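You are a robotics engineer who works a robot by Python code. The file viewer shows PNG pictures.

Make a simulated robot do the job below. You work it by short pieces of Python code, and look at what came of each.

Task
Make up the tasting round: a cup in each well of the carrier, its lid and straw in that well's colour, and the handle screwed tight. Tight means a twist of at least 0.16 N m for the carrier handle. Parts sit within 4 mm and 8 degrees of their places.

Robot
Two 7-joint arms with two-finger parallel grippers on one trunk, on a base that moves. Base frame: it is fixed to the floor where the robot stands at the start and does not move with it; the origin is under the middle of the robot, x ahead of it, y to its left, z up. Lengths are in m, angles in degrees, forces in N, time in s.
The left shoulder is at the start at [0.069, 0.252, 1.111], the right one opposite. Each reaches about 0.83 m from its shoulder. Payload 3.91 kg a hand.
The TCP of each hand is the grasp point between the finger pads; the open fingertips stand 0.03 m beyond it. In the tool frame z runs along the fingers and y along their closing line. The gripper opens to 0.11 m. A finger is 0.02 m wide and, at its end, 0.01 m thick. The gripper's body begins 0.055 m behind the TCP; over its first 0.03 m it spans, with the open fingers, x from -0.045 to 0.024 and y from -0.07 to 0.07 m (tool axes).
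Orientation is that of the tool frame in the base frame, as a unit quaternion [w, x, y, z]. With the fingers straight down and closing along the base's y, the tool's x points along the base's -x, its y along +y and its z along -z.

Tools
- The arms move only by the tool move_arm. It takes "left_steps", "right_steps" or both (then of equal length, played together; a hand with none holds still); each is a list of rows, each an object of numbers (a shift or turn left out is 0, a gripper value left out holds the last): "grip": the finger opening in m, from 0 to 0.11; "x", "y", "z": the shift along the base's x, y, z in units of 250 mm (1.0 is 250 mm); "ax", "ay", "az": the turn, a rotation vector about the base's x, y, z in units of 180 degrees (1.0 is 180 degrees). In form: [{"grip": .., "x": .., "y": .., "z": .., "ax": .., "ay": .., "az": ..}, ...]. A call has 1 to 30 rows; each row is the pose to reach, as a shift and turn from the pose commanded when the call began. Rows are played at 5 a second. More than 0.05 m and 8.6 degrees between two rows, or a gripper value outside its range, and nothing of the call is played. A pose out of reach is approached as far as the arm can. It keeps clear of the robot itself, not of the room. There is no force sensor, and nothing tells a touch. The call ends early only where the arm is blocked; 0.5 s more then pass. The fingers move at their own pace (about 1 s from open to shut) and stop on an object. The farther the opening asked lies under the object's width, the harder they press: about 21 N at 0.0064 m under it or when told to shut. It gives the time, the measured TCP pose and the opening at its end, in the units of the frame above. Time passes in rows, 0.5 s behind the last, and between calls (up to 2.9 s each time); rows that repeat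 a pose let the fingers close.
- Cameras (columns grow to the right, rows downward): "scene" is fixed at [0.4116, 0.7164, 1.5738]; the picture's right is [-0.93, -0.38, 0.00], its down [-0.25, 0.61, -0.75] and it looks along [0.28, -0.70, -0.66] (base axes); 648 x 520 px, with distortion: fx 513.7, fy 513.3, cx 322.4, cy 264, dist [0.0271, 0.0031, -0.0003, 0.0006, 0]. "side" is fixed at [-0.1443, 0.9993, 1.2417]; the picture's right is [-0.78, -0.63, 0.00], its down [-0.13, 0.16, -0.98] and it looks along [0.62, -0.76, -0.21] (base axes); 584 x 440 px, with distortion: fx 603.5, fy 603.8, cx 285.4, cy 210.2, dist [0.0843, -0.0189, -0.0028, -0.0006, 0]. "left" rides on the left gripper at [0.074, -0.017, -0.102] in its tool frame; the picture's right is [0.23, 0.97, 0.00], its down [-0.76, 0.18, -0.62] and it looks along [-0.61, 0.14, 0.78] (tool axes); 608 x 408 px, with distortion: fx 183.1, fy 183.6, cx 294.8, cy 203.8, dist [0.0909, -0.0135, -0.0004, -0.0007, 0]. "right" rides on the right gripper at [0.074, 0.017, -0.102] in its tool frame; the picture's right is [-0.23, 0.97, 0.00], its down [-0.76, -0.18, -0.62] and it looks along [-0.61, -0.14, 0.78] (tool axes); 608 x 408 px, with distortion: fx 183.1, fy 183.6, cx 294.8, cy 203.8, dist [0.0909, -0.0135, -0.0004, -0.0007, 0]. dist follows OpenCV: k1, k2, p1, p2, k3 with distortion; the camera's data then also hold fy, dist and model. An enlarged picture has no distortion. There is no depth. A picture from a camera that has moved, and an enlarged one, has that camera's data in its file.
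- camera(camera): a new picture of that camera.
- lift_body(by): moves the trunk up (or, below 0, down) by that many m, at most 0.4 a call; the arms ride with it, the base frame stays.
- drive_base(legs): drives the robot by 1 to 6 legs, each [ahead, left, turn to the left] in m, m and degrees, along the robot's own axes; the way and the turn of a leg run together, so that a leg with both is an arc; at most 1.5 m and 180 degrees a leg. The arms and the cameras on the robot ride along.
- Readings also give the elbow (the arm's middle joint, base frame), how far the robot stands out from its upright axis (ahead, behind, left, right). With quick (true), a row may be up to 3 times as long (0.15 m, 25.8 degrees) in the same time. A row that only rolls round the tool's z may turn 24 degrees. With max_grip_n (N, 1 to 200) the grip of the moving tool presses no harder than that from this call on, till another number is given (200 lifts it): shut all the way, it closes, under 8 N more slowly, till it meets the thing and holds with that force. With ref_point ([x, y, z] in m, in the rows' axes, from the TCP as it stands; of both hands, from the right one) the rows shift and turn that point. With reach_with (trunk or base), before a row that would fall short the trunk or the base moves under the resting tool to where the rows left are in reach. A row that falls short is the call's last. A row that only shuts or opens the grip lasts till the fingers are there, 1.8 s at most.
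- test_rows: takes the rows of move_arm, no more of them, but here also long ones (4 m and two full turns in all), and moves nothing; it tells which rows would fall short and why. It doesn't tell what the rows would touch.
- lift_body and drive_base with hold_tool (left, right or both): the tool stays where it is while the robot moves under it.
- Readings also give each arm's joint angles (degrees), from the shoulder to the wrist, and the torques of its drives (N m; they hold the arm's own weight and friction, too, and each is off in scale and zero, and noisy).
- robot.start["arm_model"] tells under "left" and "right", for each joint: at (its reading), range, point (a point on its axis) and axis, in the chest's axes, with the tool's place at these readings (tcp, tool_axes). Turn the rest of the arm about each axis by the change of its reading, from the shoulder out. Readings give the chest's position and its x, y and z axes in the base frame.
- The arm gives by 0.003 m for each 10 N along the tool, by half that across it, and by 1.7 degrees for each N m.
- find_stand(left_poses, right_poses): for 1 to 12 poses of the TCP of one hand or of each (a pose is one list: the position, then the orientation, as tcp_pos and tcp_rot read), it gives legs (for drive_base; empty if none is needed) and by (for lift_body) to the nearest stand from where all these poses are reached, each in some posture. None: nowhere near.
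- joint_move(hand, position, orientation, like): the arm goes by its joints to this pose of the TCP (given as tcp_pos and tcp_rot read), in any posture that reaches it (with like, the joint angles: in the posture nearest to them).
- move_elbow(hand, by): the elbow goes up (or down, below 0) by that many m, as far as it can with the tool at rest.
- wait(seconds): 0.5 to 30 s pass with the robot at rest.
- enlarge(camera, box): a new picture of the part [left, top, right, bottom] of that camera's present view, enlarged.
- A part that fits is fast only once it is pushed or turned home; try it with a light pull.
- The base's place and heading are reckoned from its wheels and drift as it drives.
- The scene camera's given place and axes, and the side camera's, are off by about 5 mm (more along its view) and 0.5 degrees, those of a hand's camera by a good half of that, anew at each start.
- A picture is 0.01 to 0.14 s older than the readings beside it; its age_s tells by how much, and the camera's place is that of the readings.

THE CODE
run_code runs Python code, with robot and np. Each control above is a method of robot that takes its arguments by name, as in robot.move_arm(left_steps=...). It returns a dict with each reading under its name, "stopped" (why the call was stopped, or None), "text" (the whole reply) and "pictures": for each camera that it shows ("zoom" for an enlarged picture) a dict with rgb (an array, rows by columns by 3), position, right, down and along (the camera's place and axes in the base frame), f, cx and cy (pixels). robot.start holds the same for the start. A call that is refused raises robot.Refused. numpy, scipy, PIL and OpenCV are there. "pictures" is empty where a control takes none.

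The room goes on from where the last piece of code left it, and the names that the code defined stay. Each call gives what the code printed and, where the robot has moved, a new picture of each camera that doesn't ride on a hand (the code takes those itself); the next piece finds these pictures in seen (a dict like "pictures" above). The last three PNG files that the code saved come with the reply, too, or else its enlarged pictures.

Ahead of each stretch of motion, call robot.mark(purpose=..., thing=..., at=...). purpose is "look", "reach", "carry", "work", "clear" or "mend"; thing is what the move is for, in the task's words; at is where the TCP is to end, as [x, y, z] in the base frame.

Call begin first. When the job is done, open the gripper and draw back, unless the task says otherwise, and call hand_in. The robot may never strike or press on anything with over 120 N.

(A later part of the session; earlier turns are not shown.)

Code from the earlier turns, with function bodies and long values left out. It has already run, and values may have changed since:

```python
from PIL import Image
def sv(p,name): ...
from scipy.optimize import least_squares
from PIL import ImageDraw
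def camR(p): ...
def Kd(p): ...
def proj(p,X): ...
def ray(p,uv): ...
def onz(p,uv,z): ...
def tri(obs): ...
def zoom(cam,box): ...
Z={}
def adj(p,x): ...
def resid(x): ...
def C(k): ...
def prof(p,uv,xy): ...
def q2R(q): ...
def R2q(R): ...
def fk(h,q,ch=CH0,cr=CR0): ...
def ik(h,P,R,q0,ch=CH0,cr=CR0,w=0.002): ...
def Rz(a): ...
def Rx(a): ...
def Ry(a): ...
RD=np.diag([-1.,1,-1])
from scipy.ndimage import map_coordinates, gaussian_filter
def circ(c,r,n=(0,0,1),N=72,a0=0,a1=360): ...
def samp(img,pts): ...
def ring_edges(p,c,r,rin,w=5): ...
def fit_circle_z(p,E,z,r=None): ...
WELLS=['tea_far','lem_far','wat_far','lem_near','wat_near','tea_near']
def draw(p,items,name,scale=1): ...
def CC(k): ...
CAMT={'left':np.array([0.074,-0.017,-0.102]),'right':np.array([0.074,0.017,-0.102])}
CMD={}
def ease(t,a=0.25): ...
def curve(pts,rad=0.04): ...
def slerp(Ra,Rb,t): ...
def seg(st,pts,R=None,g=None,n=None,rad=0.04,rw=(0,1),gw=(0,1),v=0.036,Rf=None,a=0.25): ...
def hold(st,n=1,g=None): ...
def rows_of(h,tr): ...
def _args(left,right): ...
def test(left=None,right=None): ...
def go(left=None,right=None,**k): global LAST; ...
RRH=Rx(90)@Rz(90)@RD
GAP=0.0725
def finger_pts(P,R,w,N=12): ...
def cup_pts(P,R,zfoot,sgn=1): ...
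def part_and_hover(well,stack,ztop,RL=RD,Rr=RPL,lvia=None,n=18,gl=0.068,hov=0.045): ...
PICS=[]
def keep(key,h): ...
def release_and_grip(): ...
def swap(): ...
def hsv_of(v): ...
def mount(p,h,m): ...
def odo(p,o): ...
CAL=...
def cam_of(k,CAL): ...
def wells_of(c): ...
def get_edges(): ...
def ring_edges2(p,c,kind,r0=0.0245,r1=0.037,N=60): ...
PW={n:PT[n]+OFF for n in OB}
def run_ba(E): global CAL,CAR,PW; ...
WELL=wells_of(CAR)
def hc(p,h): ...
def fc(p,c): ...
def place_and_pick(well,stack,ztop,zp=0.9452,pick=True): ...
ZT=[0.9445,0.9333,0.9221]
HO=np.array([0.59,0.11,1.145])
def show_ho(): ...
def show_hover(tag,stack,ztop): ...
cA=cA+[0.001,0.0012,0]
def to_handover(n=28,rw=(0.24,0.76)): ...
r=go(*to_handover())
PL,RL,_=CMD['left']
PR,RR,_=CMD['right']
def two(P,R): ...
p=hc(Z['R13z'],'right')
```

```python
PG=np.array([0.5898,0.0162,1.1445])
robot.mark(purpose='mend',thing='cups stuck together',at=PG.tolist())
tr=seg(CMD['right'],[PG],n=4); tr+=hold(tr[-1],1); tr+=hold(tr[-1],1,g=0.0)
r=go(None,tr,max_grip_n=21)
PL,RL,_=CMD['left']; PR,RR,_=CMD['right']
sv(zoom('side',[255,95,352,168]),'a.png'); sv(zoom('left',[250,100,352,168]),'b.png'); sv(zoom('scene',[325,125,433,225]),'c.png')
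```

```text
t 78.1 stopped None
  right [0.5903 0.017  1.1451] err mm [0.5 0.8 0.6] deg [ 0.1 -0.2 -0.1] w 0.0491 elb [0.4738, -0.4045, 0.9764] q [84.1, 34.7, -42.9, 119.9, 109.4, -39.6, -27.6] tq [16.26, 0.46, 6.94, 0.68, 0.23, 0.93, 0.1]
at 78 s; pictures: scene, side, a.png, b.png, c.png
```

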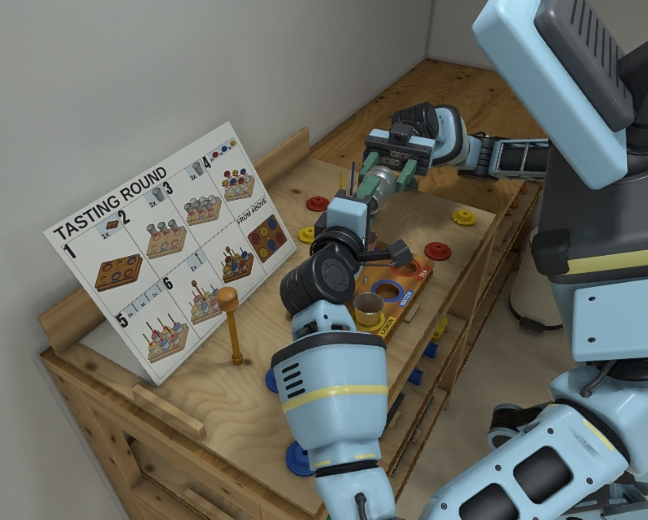

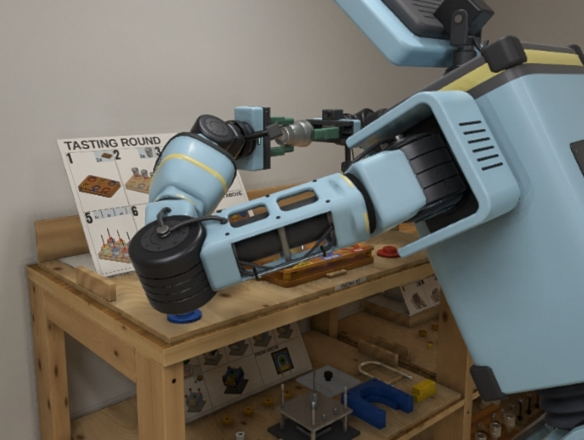

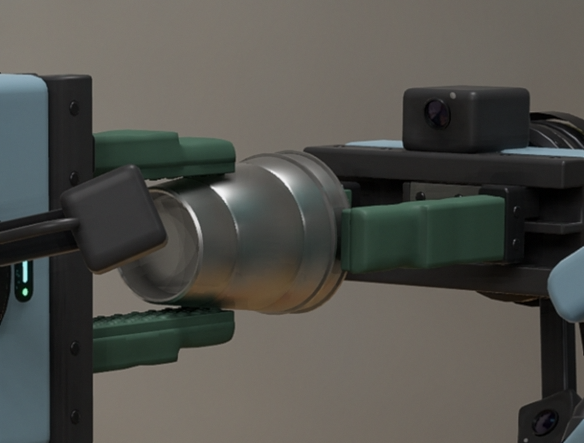

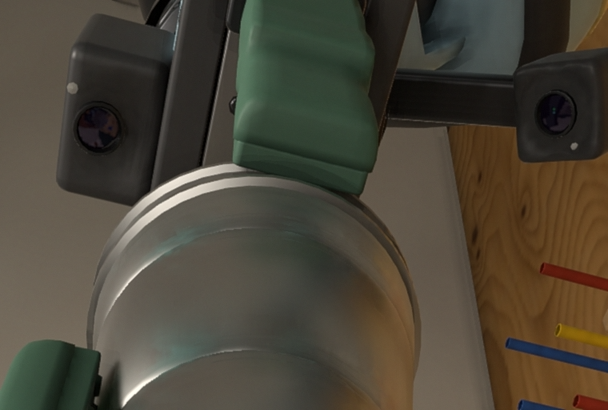

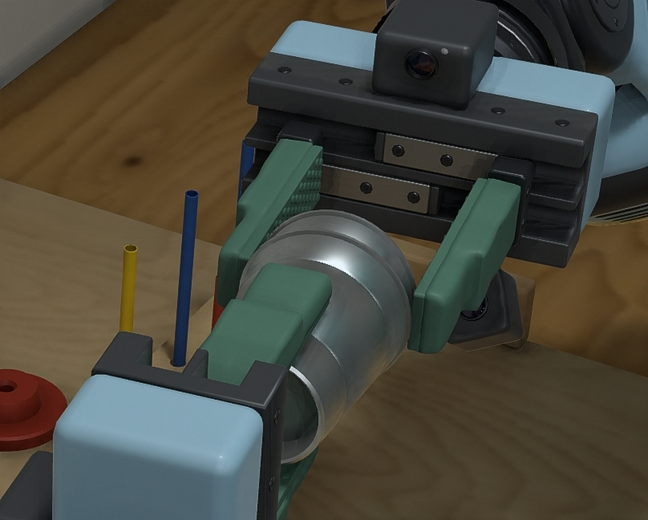

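```python
robot.mark(purpose='mend',thing='cups stuck together',at=(HO+[0,0.07,0]).tolist())
r=go(seg(CMD['left'],[HO+[0,0.015,0]],n=5)); print(r['right_width'],r['right_tcp_pos'],r['right_joint torques'])
sv(zoom('side',[255,95,352,168]),'a.png'); sv(zoom('left',[200,70,380,250]),'b.png'); sv(zoom('right',[200,100,400,280]),'c.png')
```

```text
t 79.4 stopped None
  left [0.5907 0.1253 1.145 ] err mm [0.7 0.3 0. ] deg [ 0.2 -0.2 -0.2] w 0.0427 elb [0.4091, 0.53, 1.0189] q [85.1, 54.3, -43.5, 119.9, 140.1, -41.4, 39.4] tq [14.69, 5.09, 7.85, 1.73, 0.79, 0.75, 0.09]
0.0491 [0.5903, 0.017, 1.145] [15.82, 0.69, 6.54, 0.86, 0.29, 1.01, 0.15]
at 79 s; pictures: scene, side, a.png, b.png, c.png
```

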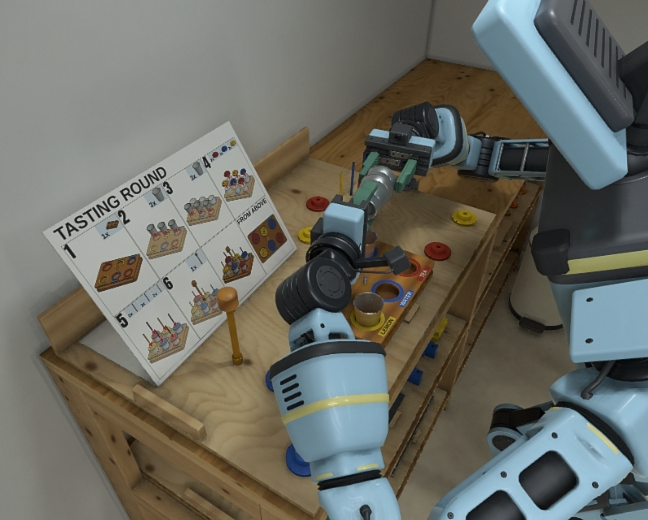

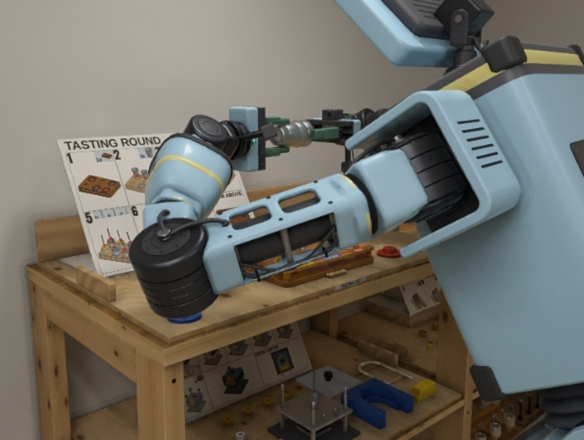

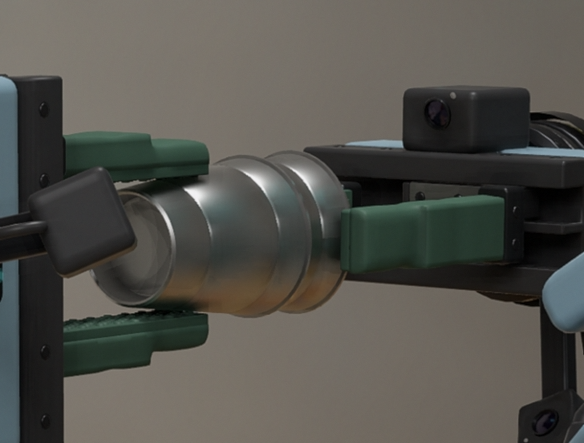

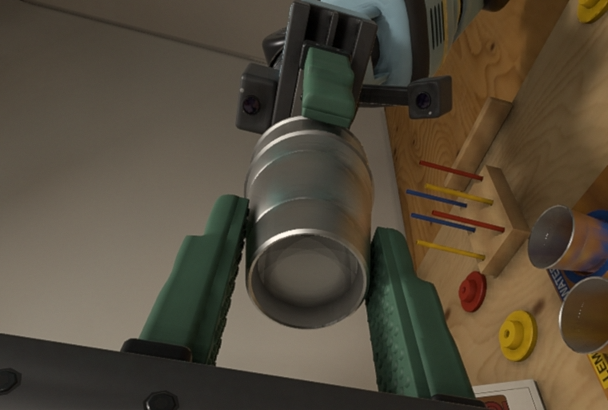

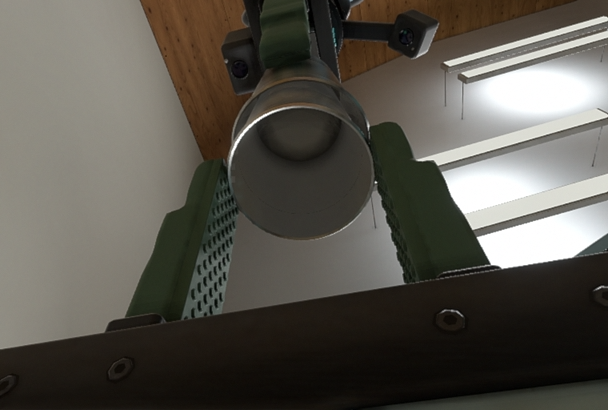

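```python
w=WELL['wat_near']
robot.mark(purpose='carry',thing='cup',at=[float(w[0]),float(w[1]),0.957])
tl=seg(CMD['left'],[HO+[0,0.09,0]],n=6)
tr=hold(CMD['right'],6)+seg(CMD['right'],[[w[0],w[1],1.07],[w[0],w[1],1.003]],Rz(110)@RD,n=15,rad=0.06,rw=(0.0,0.93))
r=go(tl,tr)
Z['R14z']=zoom('right',[170,40,440,240]); keep('R14z','right'); PR,RR,_=CMD['right']
p=hc(Z['R14z'],'right'); draw(p,[(proj(p,cup_pts(PR,RR,0.081,-1)),'lime')]+[(proj(p,circ(WELL[w],0.0308)),'red') for w in WELLS],'a.png',2)
```

```text
t 83.9 stopped None
  left [0.5888 0.1996 1.1458] err mm [-1.2 -0.4  0.8] deg [ 0.2  0.  -0.2] w 0.0427 elb [0.3647, 0.5484, 1.0087] q [72.2, 59.0, -26.9, 116.5, 145.4, -54.1, 35.5] tq [14.08, 8.02, 7.92, 2.1, 0.96, 0.77, 0.13]
  right [0.5623 0.0179 1.0023] err mm [-1.  -1.1 -0.7] deg [ 0.1 -0.2  0.2] w 0.0491 elb [0.5515, -0.2875, 1.1417] q [121.6, 14.6, -80.9, 107.1, 95.9, -98.3, -16.8] tq [17.82, -1.09, 8.18, -2.31, -0.15, 0.09, 0.23]
at 84 s; pictures: scene, side, a.png
```

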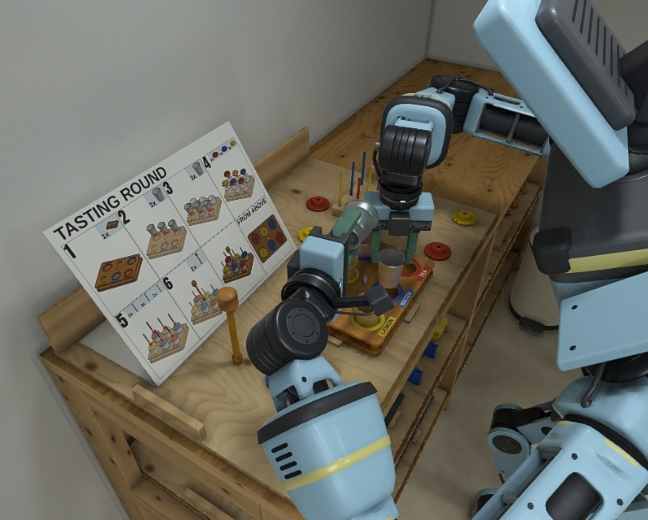

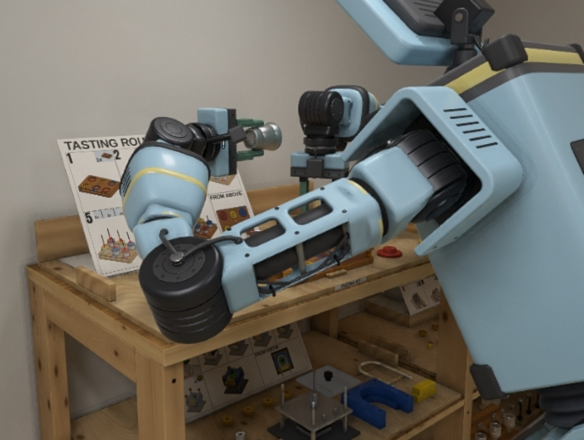

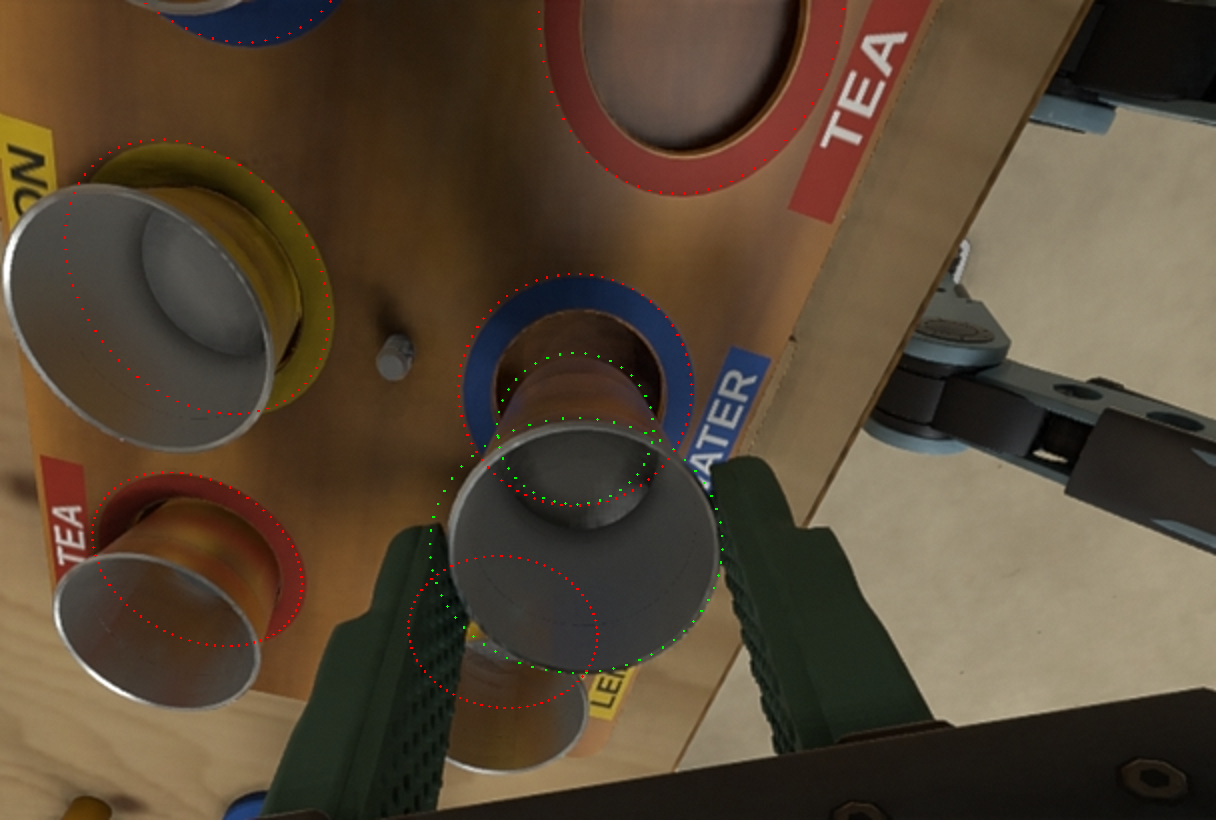

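```python
w=WELL['wat_near']
tr=seg(CMD['right'],[[w[0]+0.0003,w[1]+0.0003,0.9563]],n=7,a=0.35); tr+=hold(tr[-1],1)
r=go(None,tr)
robot.mark(purpose='clear',thing='cup',at=[float(w[0]),float(w[1]),1.0])
r=go(None,hold(CMD['right'],1,g=0.068))
sv(zoom('right',[170,40,440,240]),'b.png')
robot.mark(purpose='reach',thing='cup',at=(HO-[0,GAP,0]).tolist())
PR=CMD['right'][0]
tr=seg(CMD['right'],[PR+[0,0,0.09],HO-[0,GAP,0]],RRH,g=0.07,n=18,rad=0.06,rw=(0.2,1.0))
tl=hold(CMD['left'],15)+seg(CMD['left'],[HO],n=9,a=0.35)
r=go(tl,tr,max_grip_n=16)
show_ho()
```

```text
t 85.7 stopped None
  right [0.5624 0.02   0.9583] err mm [-1.2  0.7  2. ] deg [ 0.3 -0.2  0.2] w 0.0491 elb [0.5501, -0.292, 1.1167] q [117.2, 15.1, -84.2, 108.3, 90.6, -95.2, -16.8] tq [16.54, -1.12, 7.4, -1.66, -0.03, -0.02, 0.16]
t 86.3 stopped None
  right [0.5627 0.0202 0.9566] err mm [-0.9  0.9  0.3] deg [ 0.3 -0.2  0.2] w 0.068 elb [0.5515, -0.2863, 1.1163] q [117.1, 15.1, -84.3, 108.4, 90.5, -95.2, -16.8] tq [17.68, -0.87, 8.56, -1.0, -0.15, 0.03, 0.15]
t 91.6 stopped None
  left [0.5896 0.1106 1.1451] err mm [-0.4  0.6  0.1] deg [ 0.2  0.  -0.2] w 0.0427 elb [0.418, 0.5129, 1.001] q [81.1, 49.0, -38.8, 120.2, 131.3, -43.0, 46.1] tq [15.97, 4.65, 7.37, 1.55, 0.61, 0.92, 0.12]
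  right [0.5898 0.0373 1.145 ] err mm [-0.2 -0.2  0. ] deg [-0.3 -0.3 -0.3] w 0.0688 elb [0.4782, -0.3895, 0.9784] q [85.5, 32.1, -45.6, 119.1, 105.0, -38.1, -24.6] tq [16.35, 0.25, 6.91, 0.94, 0.18, 0.99, 0.15]
at 92 s; pictures: scene, side, b.png, a.png
```

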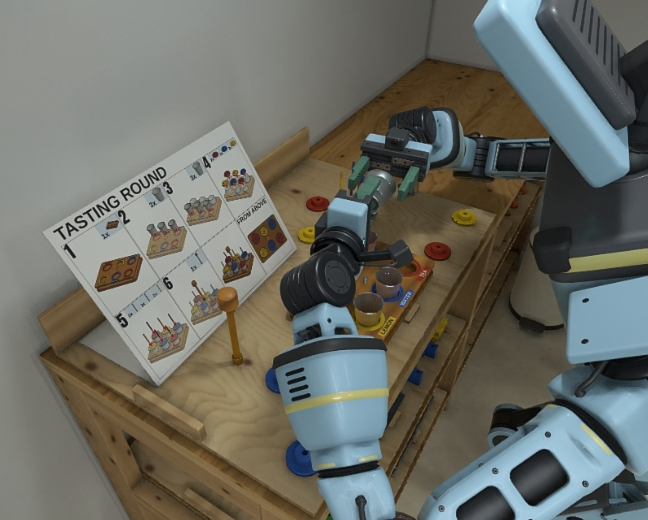

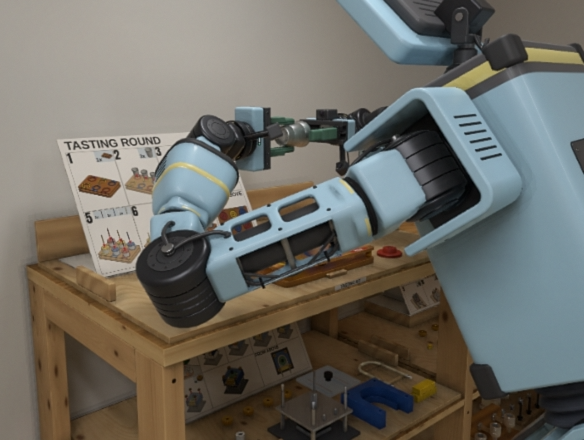

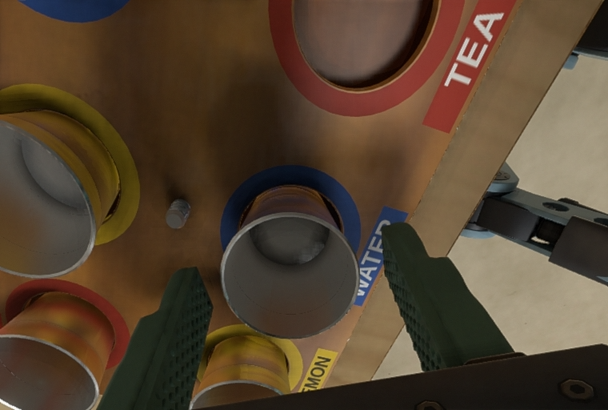

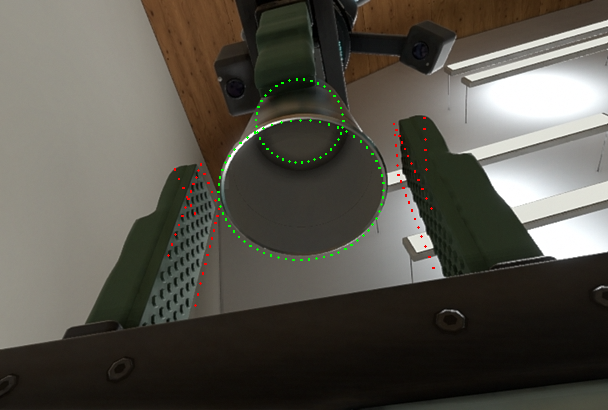

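```python
swap()
lb=PW['lid_b_out']
r=go(*part_and_hover('tea_near',lb,lb[2],n=22,gl=0.05,hov=0.06,lvia=[[lb[0],lb[1]-0.01,1.08]]))
show_hover('15',None,None)
def lid_pts(top,n=(0,0,1)):
    n=np.array(n,float); return np.r_[circ(top,0.0141,n,30),circ(top-n*0.0122,0.0283,n,50),circ(top,0.0045,n,10)]
p=hc(Z['L15z'],'left'); draw(p,[(proj(p,lid_pts(lb)),'lime'),(proj(p,finger_pts(*CMD['left'])),'red')],'b.png',2)
```

```text
t 92.7 stopped None
  right [0.5899 0.0391 1.1454] err mm [-0.1  1.6  0.4] deg [ 0.1 -0.  -0.3] w 0.052 elb [0.4789, -0.3895, 0.9801] q [85.2, 31.9, -45.5, 119.1, 105.1, -37.8, -24.7] tq [16.27, 0.02, 6.92, 0.58, 0.15, 1.02, 0.07]
t 93.3 stopped None
  left [0.5898 0.1105 1.1451] err mm [-0.2  0.5  0.1] deg [ 0.2  0.  -0.2] w 0.0654 elb [0.4193, 0.5108, 0.9995] q [81.1, 49.0, -38.8, 120.2, 131.2, -43.0, 46.1] tq [15.51, 4.87, 7.77, 2.26, 0.72, 0.78, 0.08]
t 98.1 stopped None
  left [0.5814 0.3689 0.9417] err mm [-0.7  0.8  1.2] deg [0.  0.2 0.1] w 0.051 elb [0.3611, 0.5667, 1.0541] q [85.0, 66.2, -49.2, 119.4, 83.8, -105.1, 47.7] tq [13.65, 7.32, 7.44, 1.76, 0.31, 0.17, 0.01]
  right [ 0.5509 -0.0618  0.9916] err mm [ 0.9 -0.1 -0.4] deg [ 0.  -0.3  0.2] w 0.0515 elb [0.529, -0.3664, 1.125] q [117.0, 28.5, -78.0, 119.6, 94.8, -100.4, 1.3] tq [16.7, -1.12, 7.48, -1.69, -0.1, 0.09, 0.09]
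at 98 s; pictures: scene, side, a.png, b.png
```

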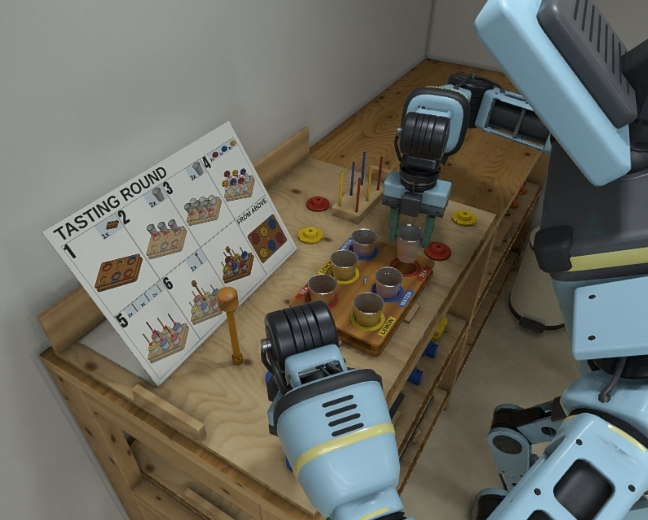

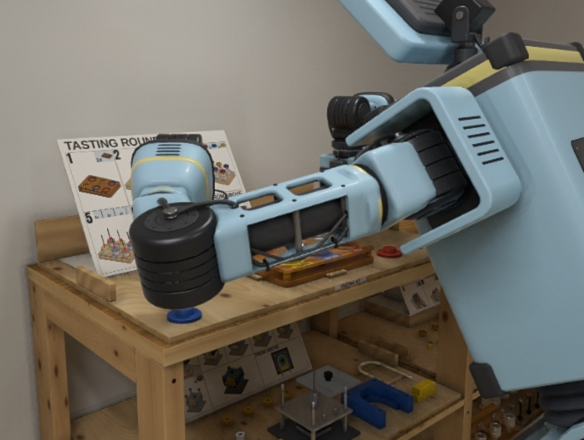

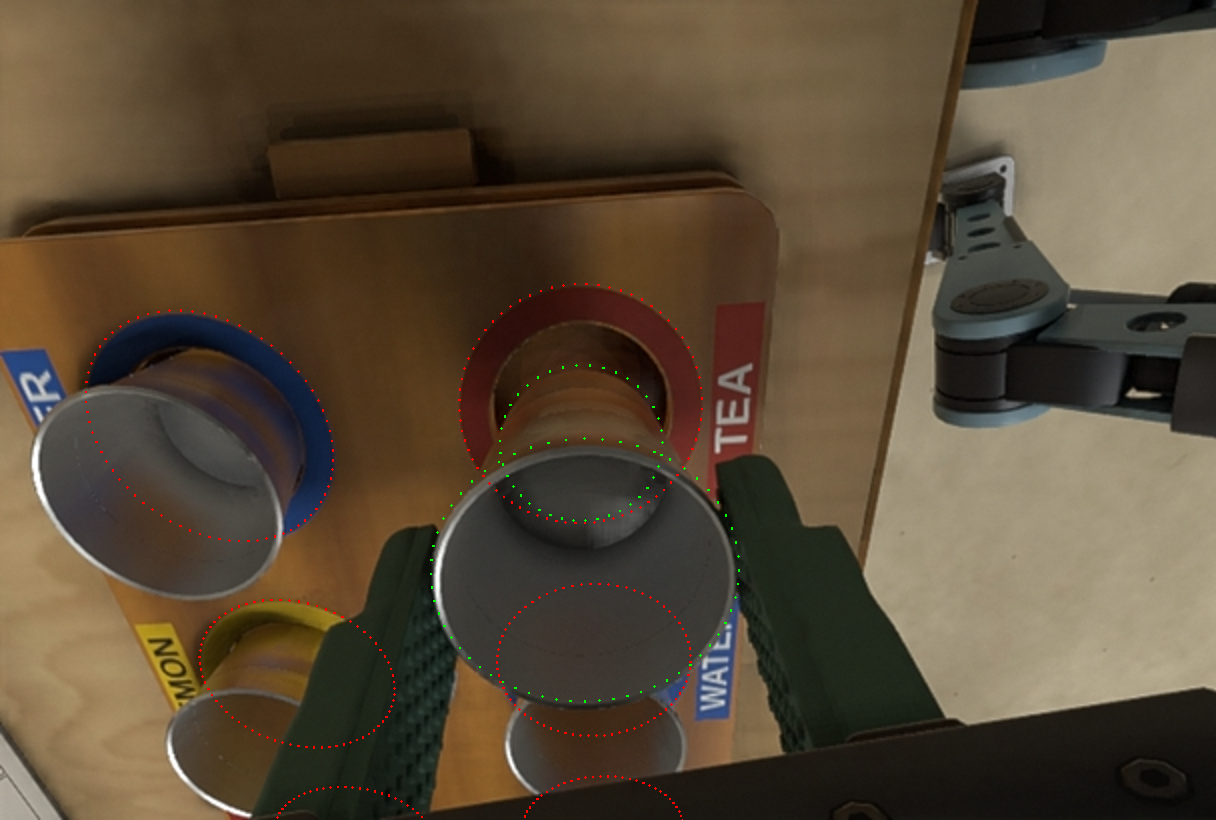

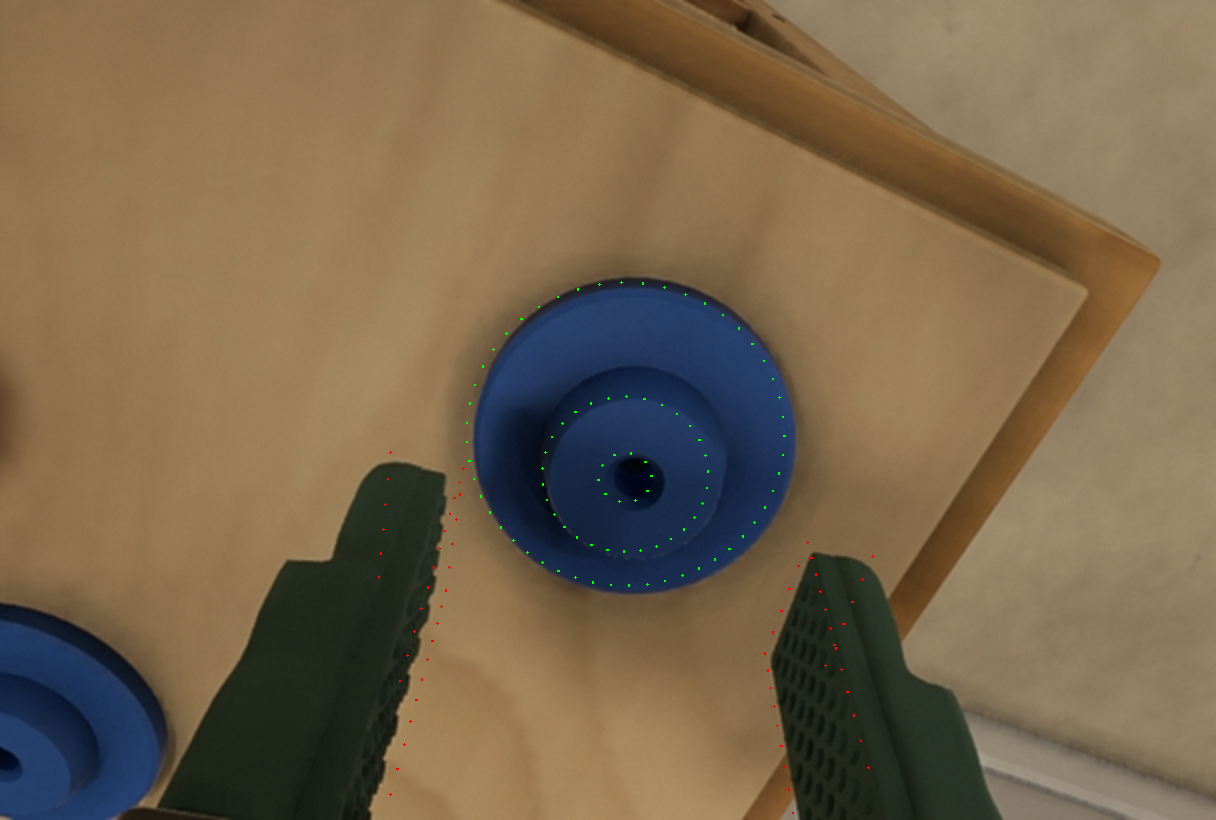

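```python
NOM={}
for h in('left','right'):
    Rs=[];ts=[]
    for k in PICS:
        p=Z[k]
        if p['hand']!=h or not k.endswith('z'): continue
        R=q2R(p['read'][h+'_tcp_rot']); Rs.append(camR(p)@R); ts.append(R.T@(np.array(p['position'])-p['read'][h+'_tcp_pos']))
    U,_,Vt=np.linalg.svd(np.mean(Rs,0)); NOM[h]=(np.mean(ts,0),U@Vt); print(h,len(ts),np.mean(ts,0),np.std(ts,0),NOM[h][1])
def toolcam(p,h,m=None):
    """the picture p with the camera given in the tool frame"""
    m=CAL[h] if m is None else m
    q=dict(p); q['position']=CAMT[h].copy(); q['right'],q['down'],q['along']=NOM[h][1]
    return adj(q,m)
def worldcam(p,h,P,R,m=None):
    q=toolcam(p,h,m); q['position']=P+R@q['position']
    for k in('right','down','along'): q[k]=R@q[k]
    return q
def grad_edges(p,c,r,n=(0,0,1),w=5,N=72,a0=0,a1=360,sign=0,thr=4):
    img=gaussian_filter(p['rgb'].astype(float),(0.7,0.7,0)); H,W=img.shape[:2]
    C3=circ(c,r,n,N,a0,a1); P=proj(p,C3); Pi=proj(p,np.array(c)+(C3-c)*0.97)
    T=proj(p,C3+np.cross(n,C3-c)*0.01)-P; Nn=np.c_[T[:,1],-T[:,0]]; Nn/=np.linalg.norm(Nn,axis=1)[:,None]; Nn*=np.sign(np.sum(Nn*(P-Pi),1))[:,None]
    s=np.arange(-w,w+.01,0.25); out=[]
    for a,nn in zip(P,Nn):
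        if not(w+1<a[0]<W-w-2 and w+1<a[1]<H-w-2): continue
        v=samp(img,a+np.outer(s,nn)); gv=np.gradient(v,axis=0)*4
        g=np.linalg.norm(gv,axis=1) if sign==0 else np.maximum(sign*gv.sum(1)/1.73,0)
        j=np.argmax(g)
        if j<3 or j>len(s)-4 or g[j]<thr: continue
        ww=g[j-3:j+4]**2; out.append(a+nn*(ww@s[j-3:j+4])/ww.sum())
    return np.array(out).reshape(-1,2)
def circ_res(p,E,c,r,n=(0,0,1)):
    n=np.array(n,float); v=ray(p,E); o=np.array(p['position']); Q=o+v*(((np.array(c)-o)@n)/(v@n))[:,None]
    d=Q-c; rr=np.linalg.norm(d,axis=1); Qc=c+d/rr[:,None]*r
    a=proj(p,Qc); t=proj(p,Qc+np.cross(n,d)*0.01)-a; t/=np.linalg.norm(t,axis=1)[:,None]
    return (E-a)[:,0]*t[:,1]-(E-a)[:,1]*t[:,0]
def fit_circ(p,c,r,n=(0,0,1),free='xy',ws=(7,3),**kw):
    c=np.array(c,float)
    for w in ws:
        E=grad_edges(p,c,r,n,w,**kw)
        def un(x):
            cc=c.copy(); cc[:2]+=x[:2]; rr=r
            if 'z' in free: cc[2]+=x[2]
            if 'r' in free: rr=r+x[3]
            return cc,rr
        s=least_squares(lambda x:np.r_[circ_res(p,E,*un(x),n),x*10],np.zeros(4),loss='cauchy',f_scale=0.5,x_scale=0.001)
        c,r=un(s.x)
    res=circ_res(p,E,c,r,n)
    return c,r,E[abs(res)<1],np.median(abs(res))
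# held cups: left foot ring, right rim
for k in['L4z','L5z','L13z']:
    p=toolcam(Z[k],'left'); c,r,E_,m=fit_circ(p,[0,0,0.002],0.019,free='xyz',sign=-1); print(k,c,r,len(E_),round(m,2))
draw(p,[(E_,'lime')],'a.png',2)
for k in['R7z','R9z','R10z','R12z','R15z']:
    p=toolcam(Z[k],'right'); c,r,E_,m=fit_circ(p,[0,0,0.012],0.0262,free='xyz',sign=-1); print(k,c,r,len(E_),round(m,2))
draw(p,[(E_,'lime')],'b.png',2)
p=toolcam(Z['L15z'],'left'); print('lid hole in tool frame',onz(p,(318.3,241.3),CMD['left'][0][2]-0.8807))
```

```text
left 4 [ 0.0745 -0.0174 -0.1031] [0.0003 0.0007 0.0008] [[ 0.2264  0.974   0.0006]
 [-0.7619  0.1775 -0.6229]
 [-0.6068  0.1406  0.7823]]
right 7 [ 0.074   0.0173 -0.1016] [0.0007 0.0006 0.0008] [[-0.2264  0.974   0.0007]
 [-0.762  -0.1766 -0.623 ]
 [-0.6067 -0.1415  0.7822]]
L4z [-0.0033 -0.0004  0.0071] 0.019 37 0.31
L5z [-0.0029 -0.0007  0.0067] 0.019 43 0.25
L13z [-0.0034 -0.0007  0.0077] 0.019 44 0.28
R7z [ 0.0016 -0.0003  0.0114] 0.0262 42 0.49
R9z [ 0.0027 -0.0001  0.0113] 0.0262 42 0.31
R10z [-0.0007 -0.0005  0.0144] 0.0262 32 0.68
R12z [-0.0002 -0.0003  0.0124] 0.0262 44 0.32
R15z [ 0.0007 -0.0001  0.0105] 0.0262 42 0.44
lid hole in tool frame [[-0.0002  0.0014  0.0598]]
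at 98 s; pictures: a.png, b.png
```

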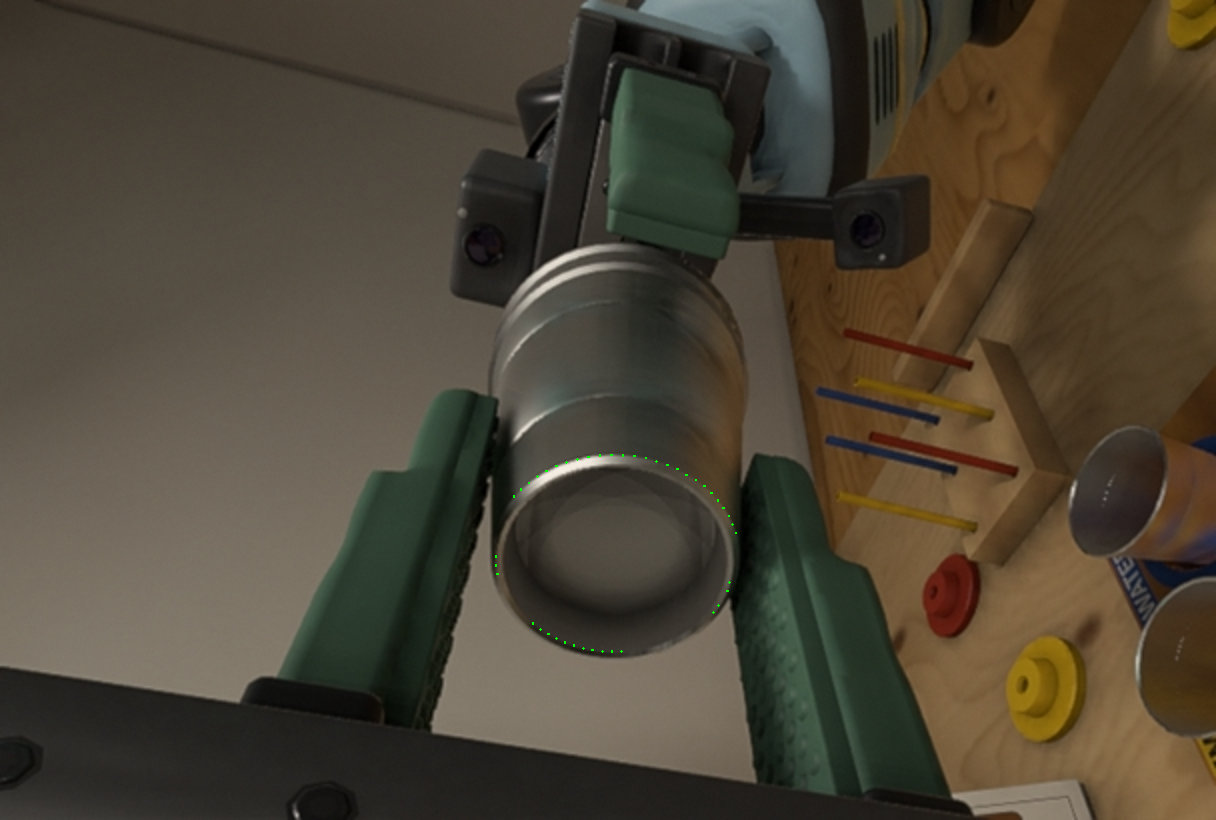

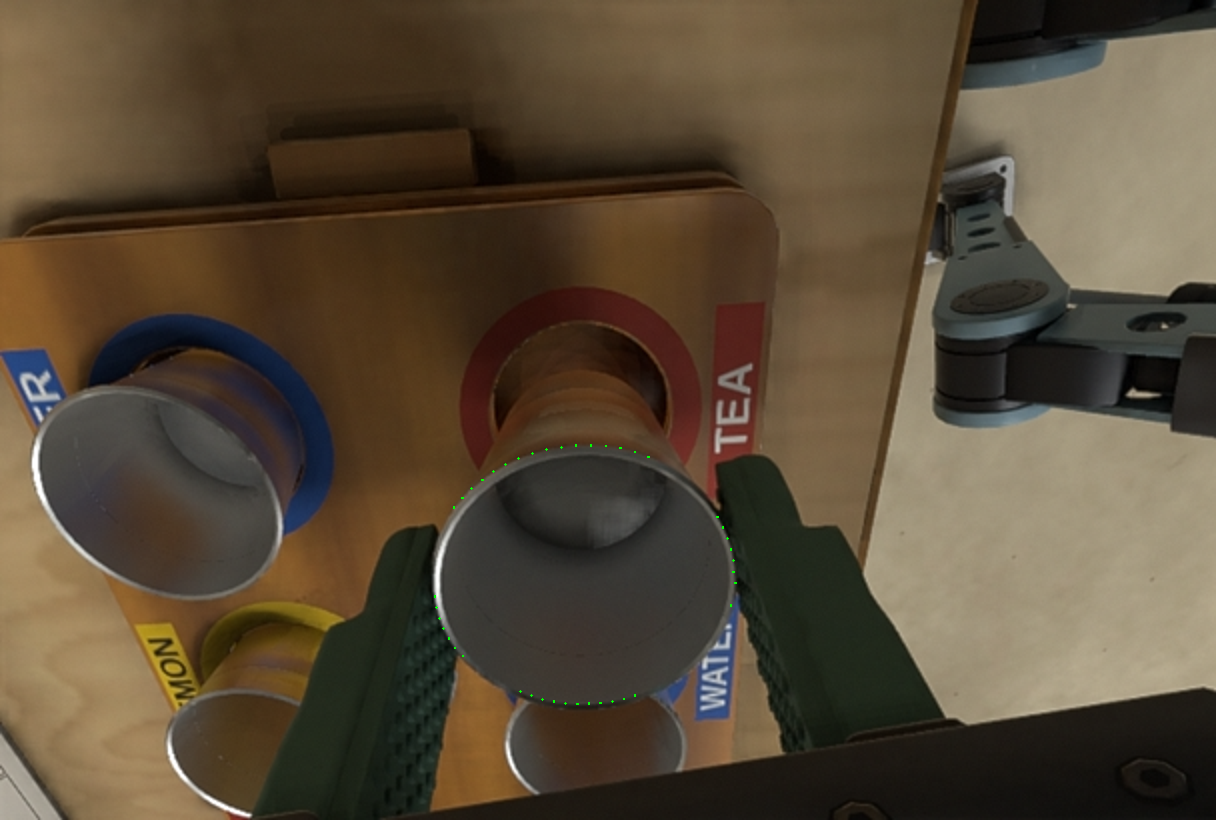

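```python
CAL['left']=CAL['left']+[0,0.0012,0,0,0,0]; CAL['right']=CAL['right']+[0,0.0003,0,0,0,0]
LHUE={'r':(0,14),'y':(51,9),'b':(218,25)}
def lidmask(v,col):
    h=hsv_of(v); dh=abs((h[:,0]-LHUE[col][0]+180)%360-180)
    return (dh<LHUE[col][1])&(h[:,1]>0.45)&(h[:,2]>0.06),h
def lid_sil(p,top,up,N=72,r=0.0283):
    up=np.array(up,float); a=circ(top-up*0.0130,r,up,N); b=circ(top-up*0.0190,r,up,N)
    near=np.sum((a-(top-up*0.013))*(np.array(p['position'])-a),1)>0
    return np.where(near[:,None],b,a),near
def lid_edges(p,top,up,col,w=8):
    img=p['rgb'].astype(float); H,W=img.shape[:2]; S,near=lid_sil(p,top,up); P=proj(p,S); c=P.mean(0); s=np.arange(-w-3,w+4.01,0.25); out=[]; nr=[]
    for a,nn in zip(P,near):
        d=(a-c)/np.linalg.norm(a-c); pts=a+np.outer(s,d)
        if pts.min()<1 or pts[:,0].max()>W-2 or pts[:,1].max()>H-2: continue
        v=samp(img,pts); m,h=lidmask(v,col)
        if m.sum()<8: continue
        j=np.where(m)[0].max()
        if j<8 or j>len(s)-15: continue
        if not m[j-8:j].all(): continue
        ho=h[j+10:j+14].mean(0)
        if 75<ho[0]<175 and ho[1]>0.15: continue
        ci=v[j-8:j-4].mean(0); co=v[j+10:j+14].mean(0); dd=co-ci
        if np.linalg.norm(dd)<12: continue
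        u=(v[j-6:j+12]-ci)@dd/(dd@dd); k=np.where((u[:-1]<.5)&(u[1:]>=.5))[0]
        if len(k)<1: continue
        k=k[0]; out.append(a+d*(s[j-6+k]+0.25*(0.5-u[k])/(u[k+1]-u[k]))); nr.append(nn)
    return np.array(out).reshape(-1,2),np.array(nr,bool)
def fit_lid(p,top,up,col,zs=0.0007,ws=(12,5)):
    top=np.array(top,float); up=np.array(up,float); z0=top[2]
    for w in ws:
        E_,nr=lid_edges(p,top,up,col,w)
        def f(x):
            t=top+x; o=[]
            if nr.any(): o.append(circ_res(p,E_[nr],t-up*0.019,0.0283,up))
            if (~nr).any(): o.append(circ_res(p,E_[~nr],t-up*0.013,0.0283,up))
            return np.concatenate(o)
        s=least_squares(lambda x:np.r_[f(x),(top[2]+x[2]-z0)/zs*np.ones(8)/8**.5*2],np.zeros(3),loss='soft_l1',f_scale=0.5,x_scale=0.001)
        res=f(s.x); top=top+s.x
    return top,E_,np.median(abs(res))
p=toolcam(Z['L15z'],'left')
for zs in(0.0001,0.0007,0.01):
    t,E_,m=fit_lid(p,[0,0,0.0603],[0,0,-1],'b',zs); print(t,len(E_),m)
draw(p,[(E_,'lime'),(proj(p,lid_pts(t,(0,0,-1))),'red')],'a.png',2)
for k,n,col in[('s_cup','lid_b_out','b'),('s_cup','lid_b_in','b'),('s_lid','lid_r_near','r'),('s_lid','lid_y_near','y'),('s_str','lid_r_far','r'),('s_str','lid_y_far','y')]:
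    t,E_,m=fit_lid(fc(Z[k],'s'),PW[n],[0,0,1],col,0.0001); print(n,((t-PW[n])*1000).round(1),len(E_),round(m,2))
```

```text
[-0.0019  0.0025  0.0603] 70 0.5745341126709013
[-0.0018  0.0024  0.0601] 69 0.48062913932190005
[-0.0016  0.0024  0.0597] 68 0.46988381929503625
lid_b_out [ 0.7 -1.   0. ] 72 0.64
lid_b_in [ 1.2 -1.4  0. ] 72 0.45
lid_r_near [ 0.3 -2.6  0. ] 70 0.73
lid_y_near [ 0.2 -3.4  0. ] 71 0.91
lid_r_far [ 1.5 -3.   0. ] 72 0.53
lid_y_far [ 1.6 -3.   0. ] 72 0.75
at 98 s; pictures: a.png
```

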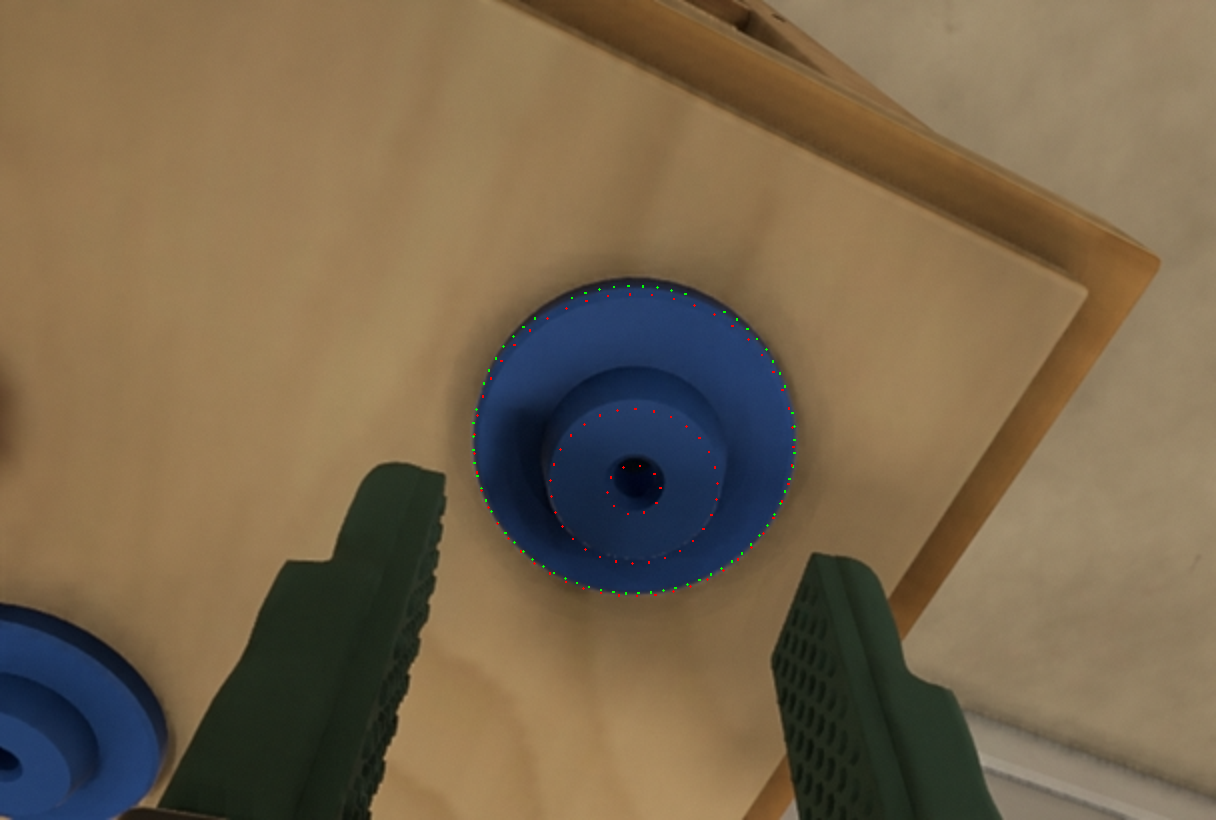

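```python
def crop_draw(p,items,box,sc,name):
    im=Image.fromarray(p['rgb']).crop(box); im=im.resize((im.width*sc,im.height*sc),Image.BICUBIC); d=ImageDraw.Draw(im)
    for pts,colr in items:
        for u,v in pts:
            u=(u-box[0]+.5)*sc-.5; v=(v-box[1]+.5)*sc-.5; d.ellipse([u-1,v-1,u+1,v+1],fill=colr)
    im.save(name)
def lid_model(top,up=(0,0,1)):
    up=np.array(up,float); top=np.array(top,float)
    return [(circ(top,0.0141,up,40),'lime'),(circ(top-up*0.0105,0.0157,up,40),'yellow'),(circ(top-up*0.0115,0.0283,up,60),'red'),(circ(top-up*0.0182,0.0283,up,60),'orange'),(circ(top,0.0052,up,16),'white')]
p=fc(Z['d_cupA'],'d'); crop_draw(p,[(proj(p,a),c) for a,c in lid_model(PW['lid_b_out'])],(265,315,445,425),6,'a.png')
p=fc(Z['s_cup'],'s'); crop_draw(p,[(proj(p,a),c) for a,c in lid_model(PW['lid_b_out'])],(265,345,415,490),6,'b.png')
p=toolcam(Z['L15z'],'left'); crop_draw(p,[(proj(p,a),c) for a,c in lid_model([-0.0004,0.0025,0.0603],(0,0,-1))],(225,128,410,308),5,'c.png')
```

```text
at 98 s; pictures: a.png, b.png, c.png
```

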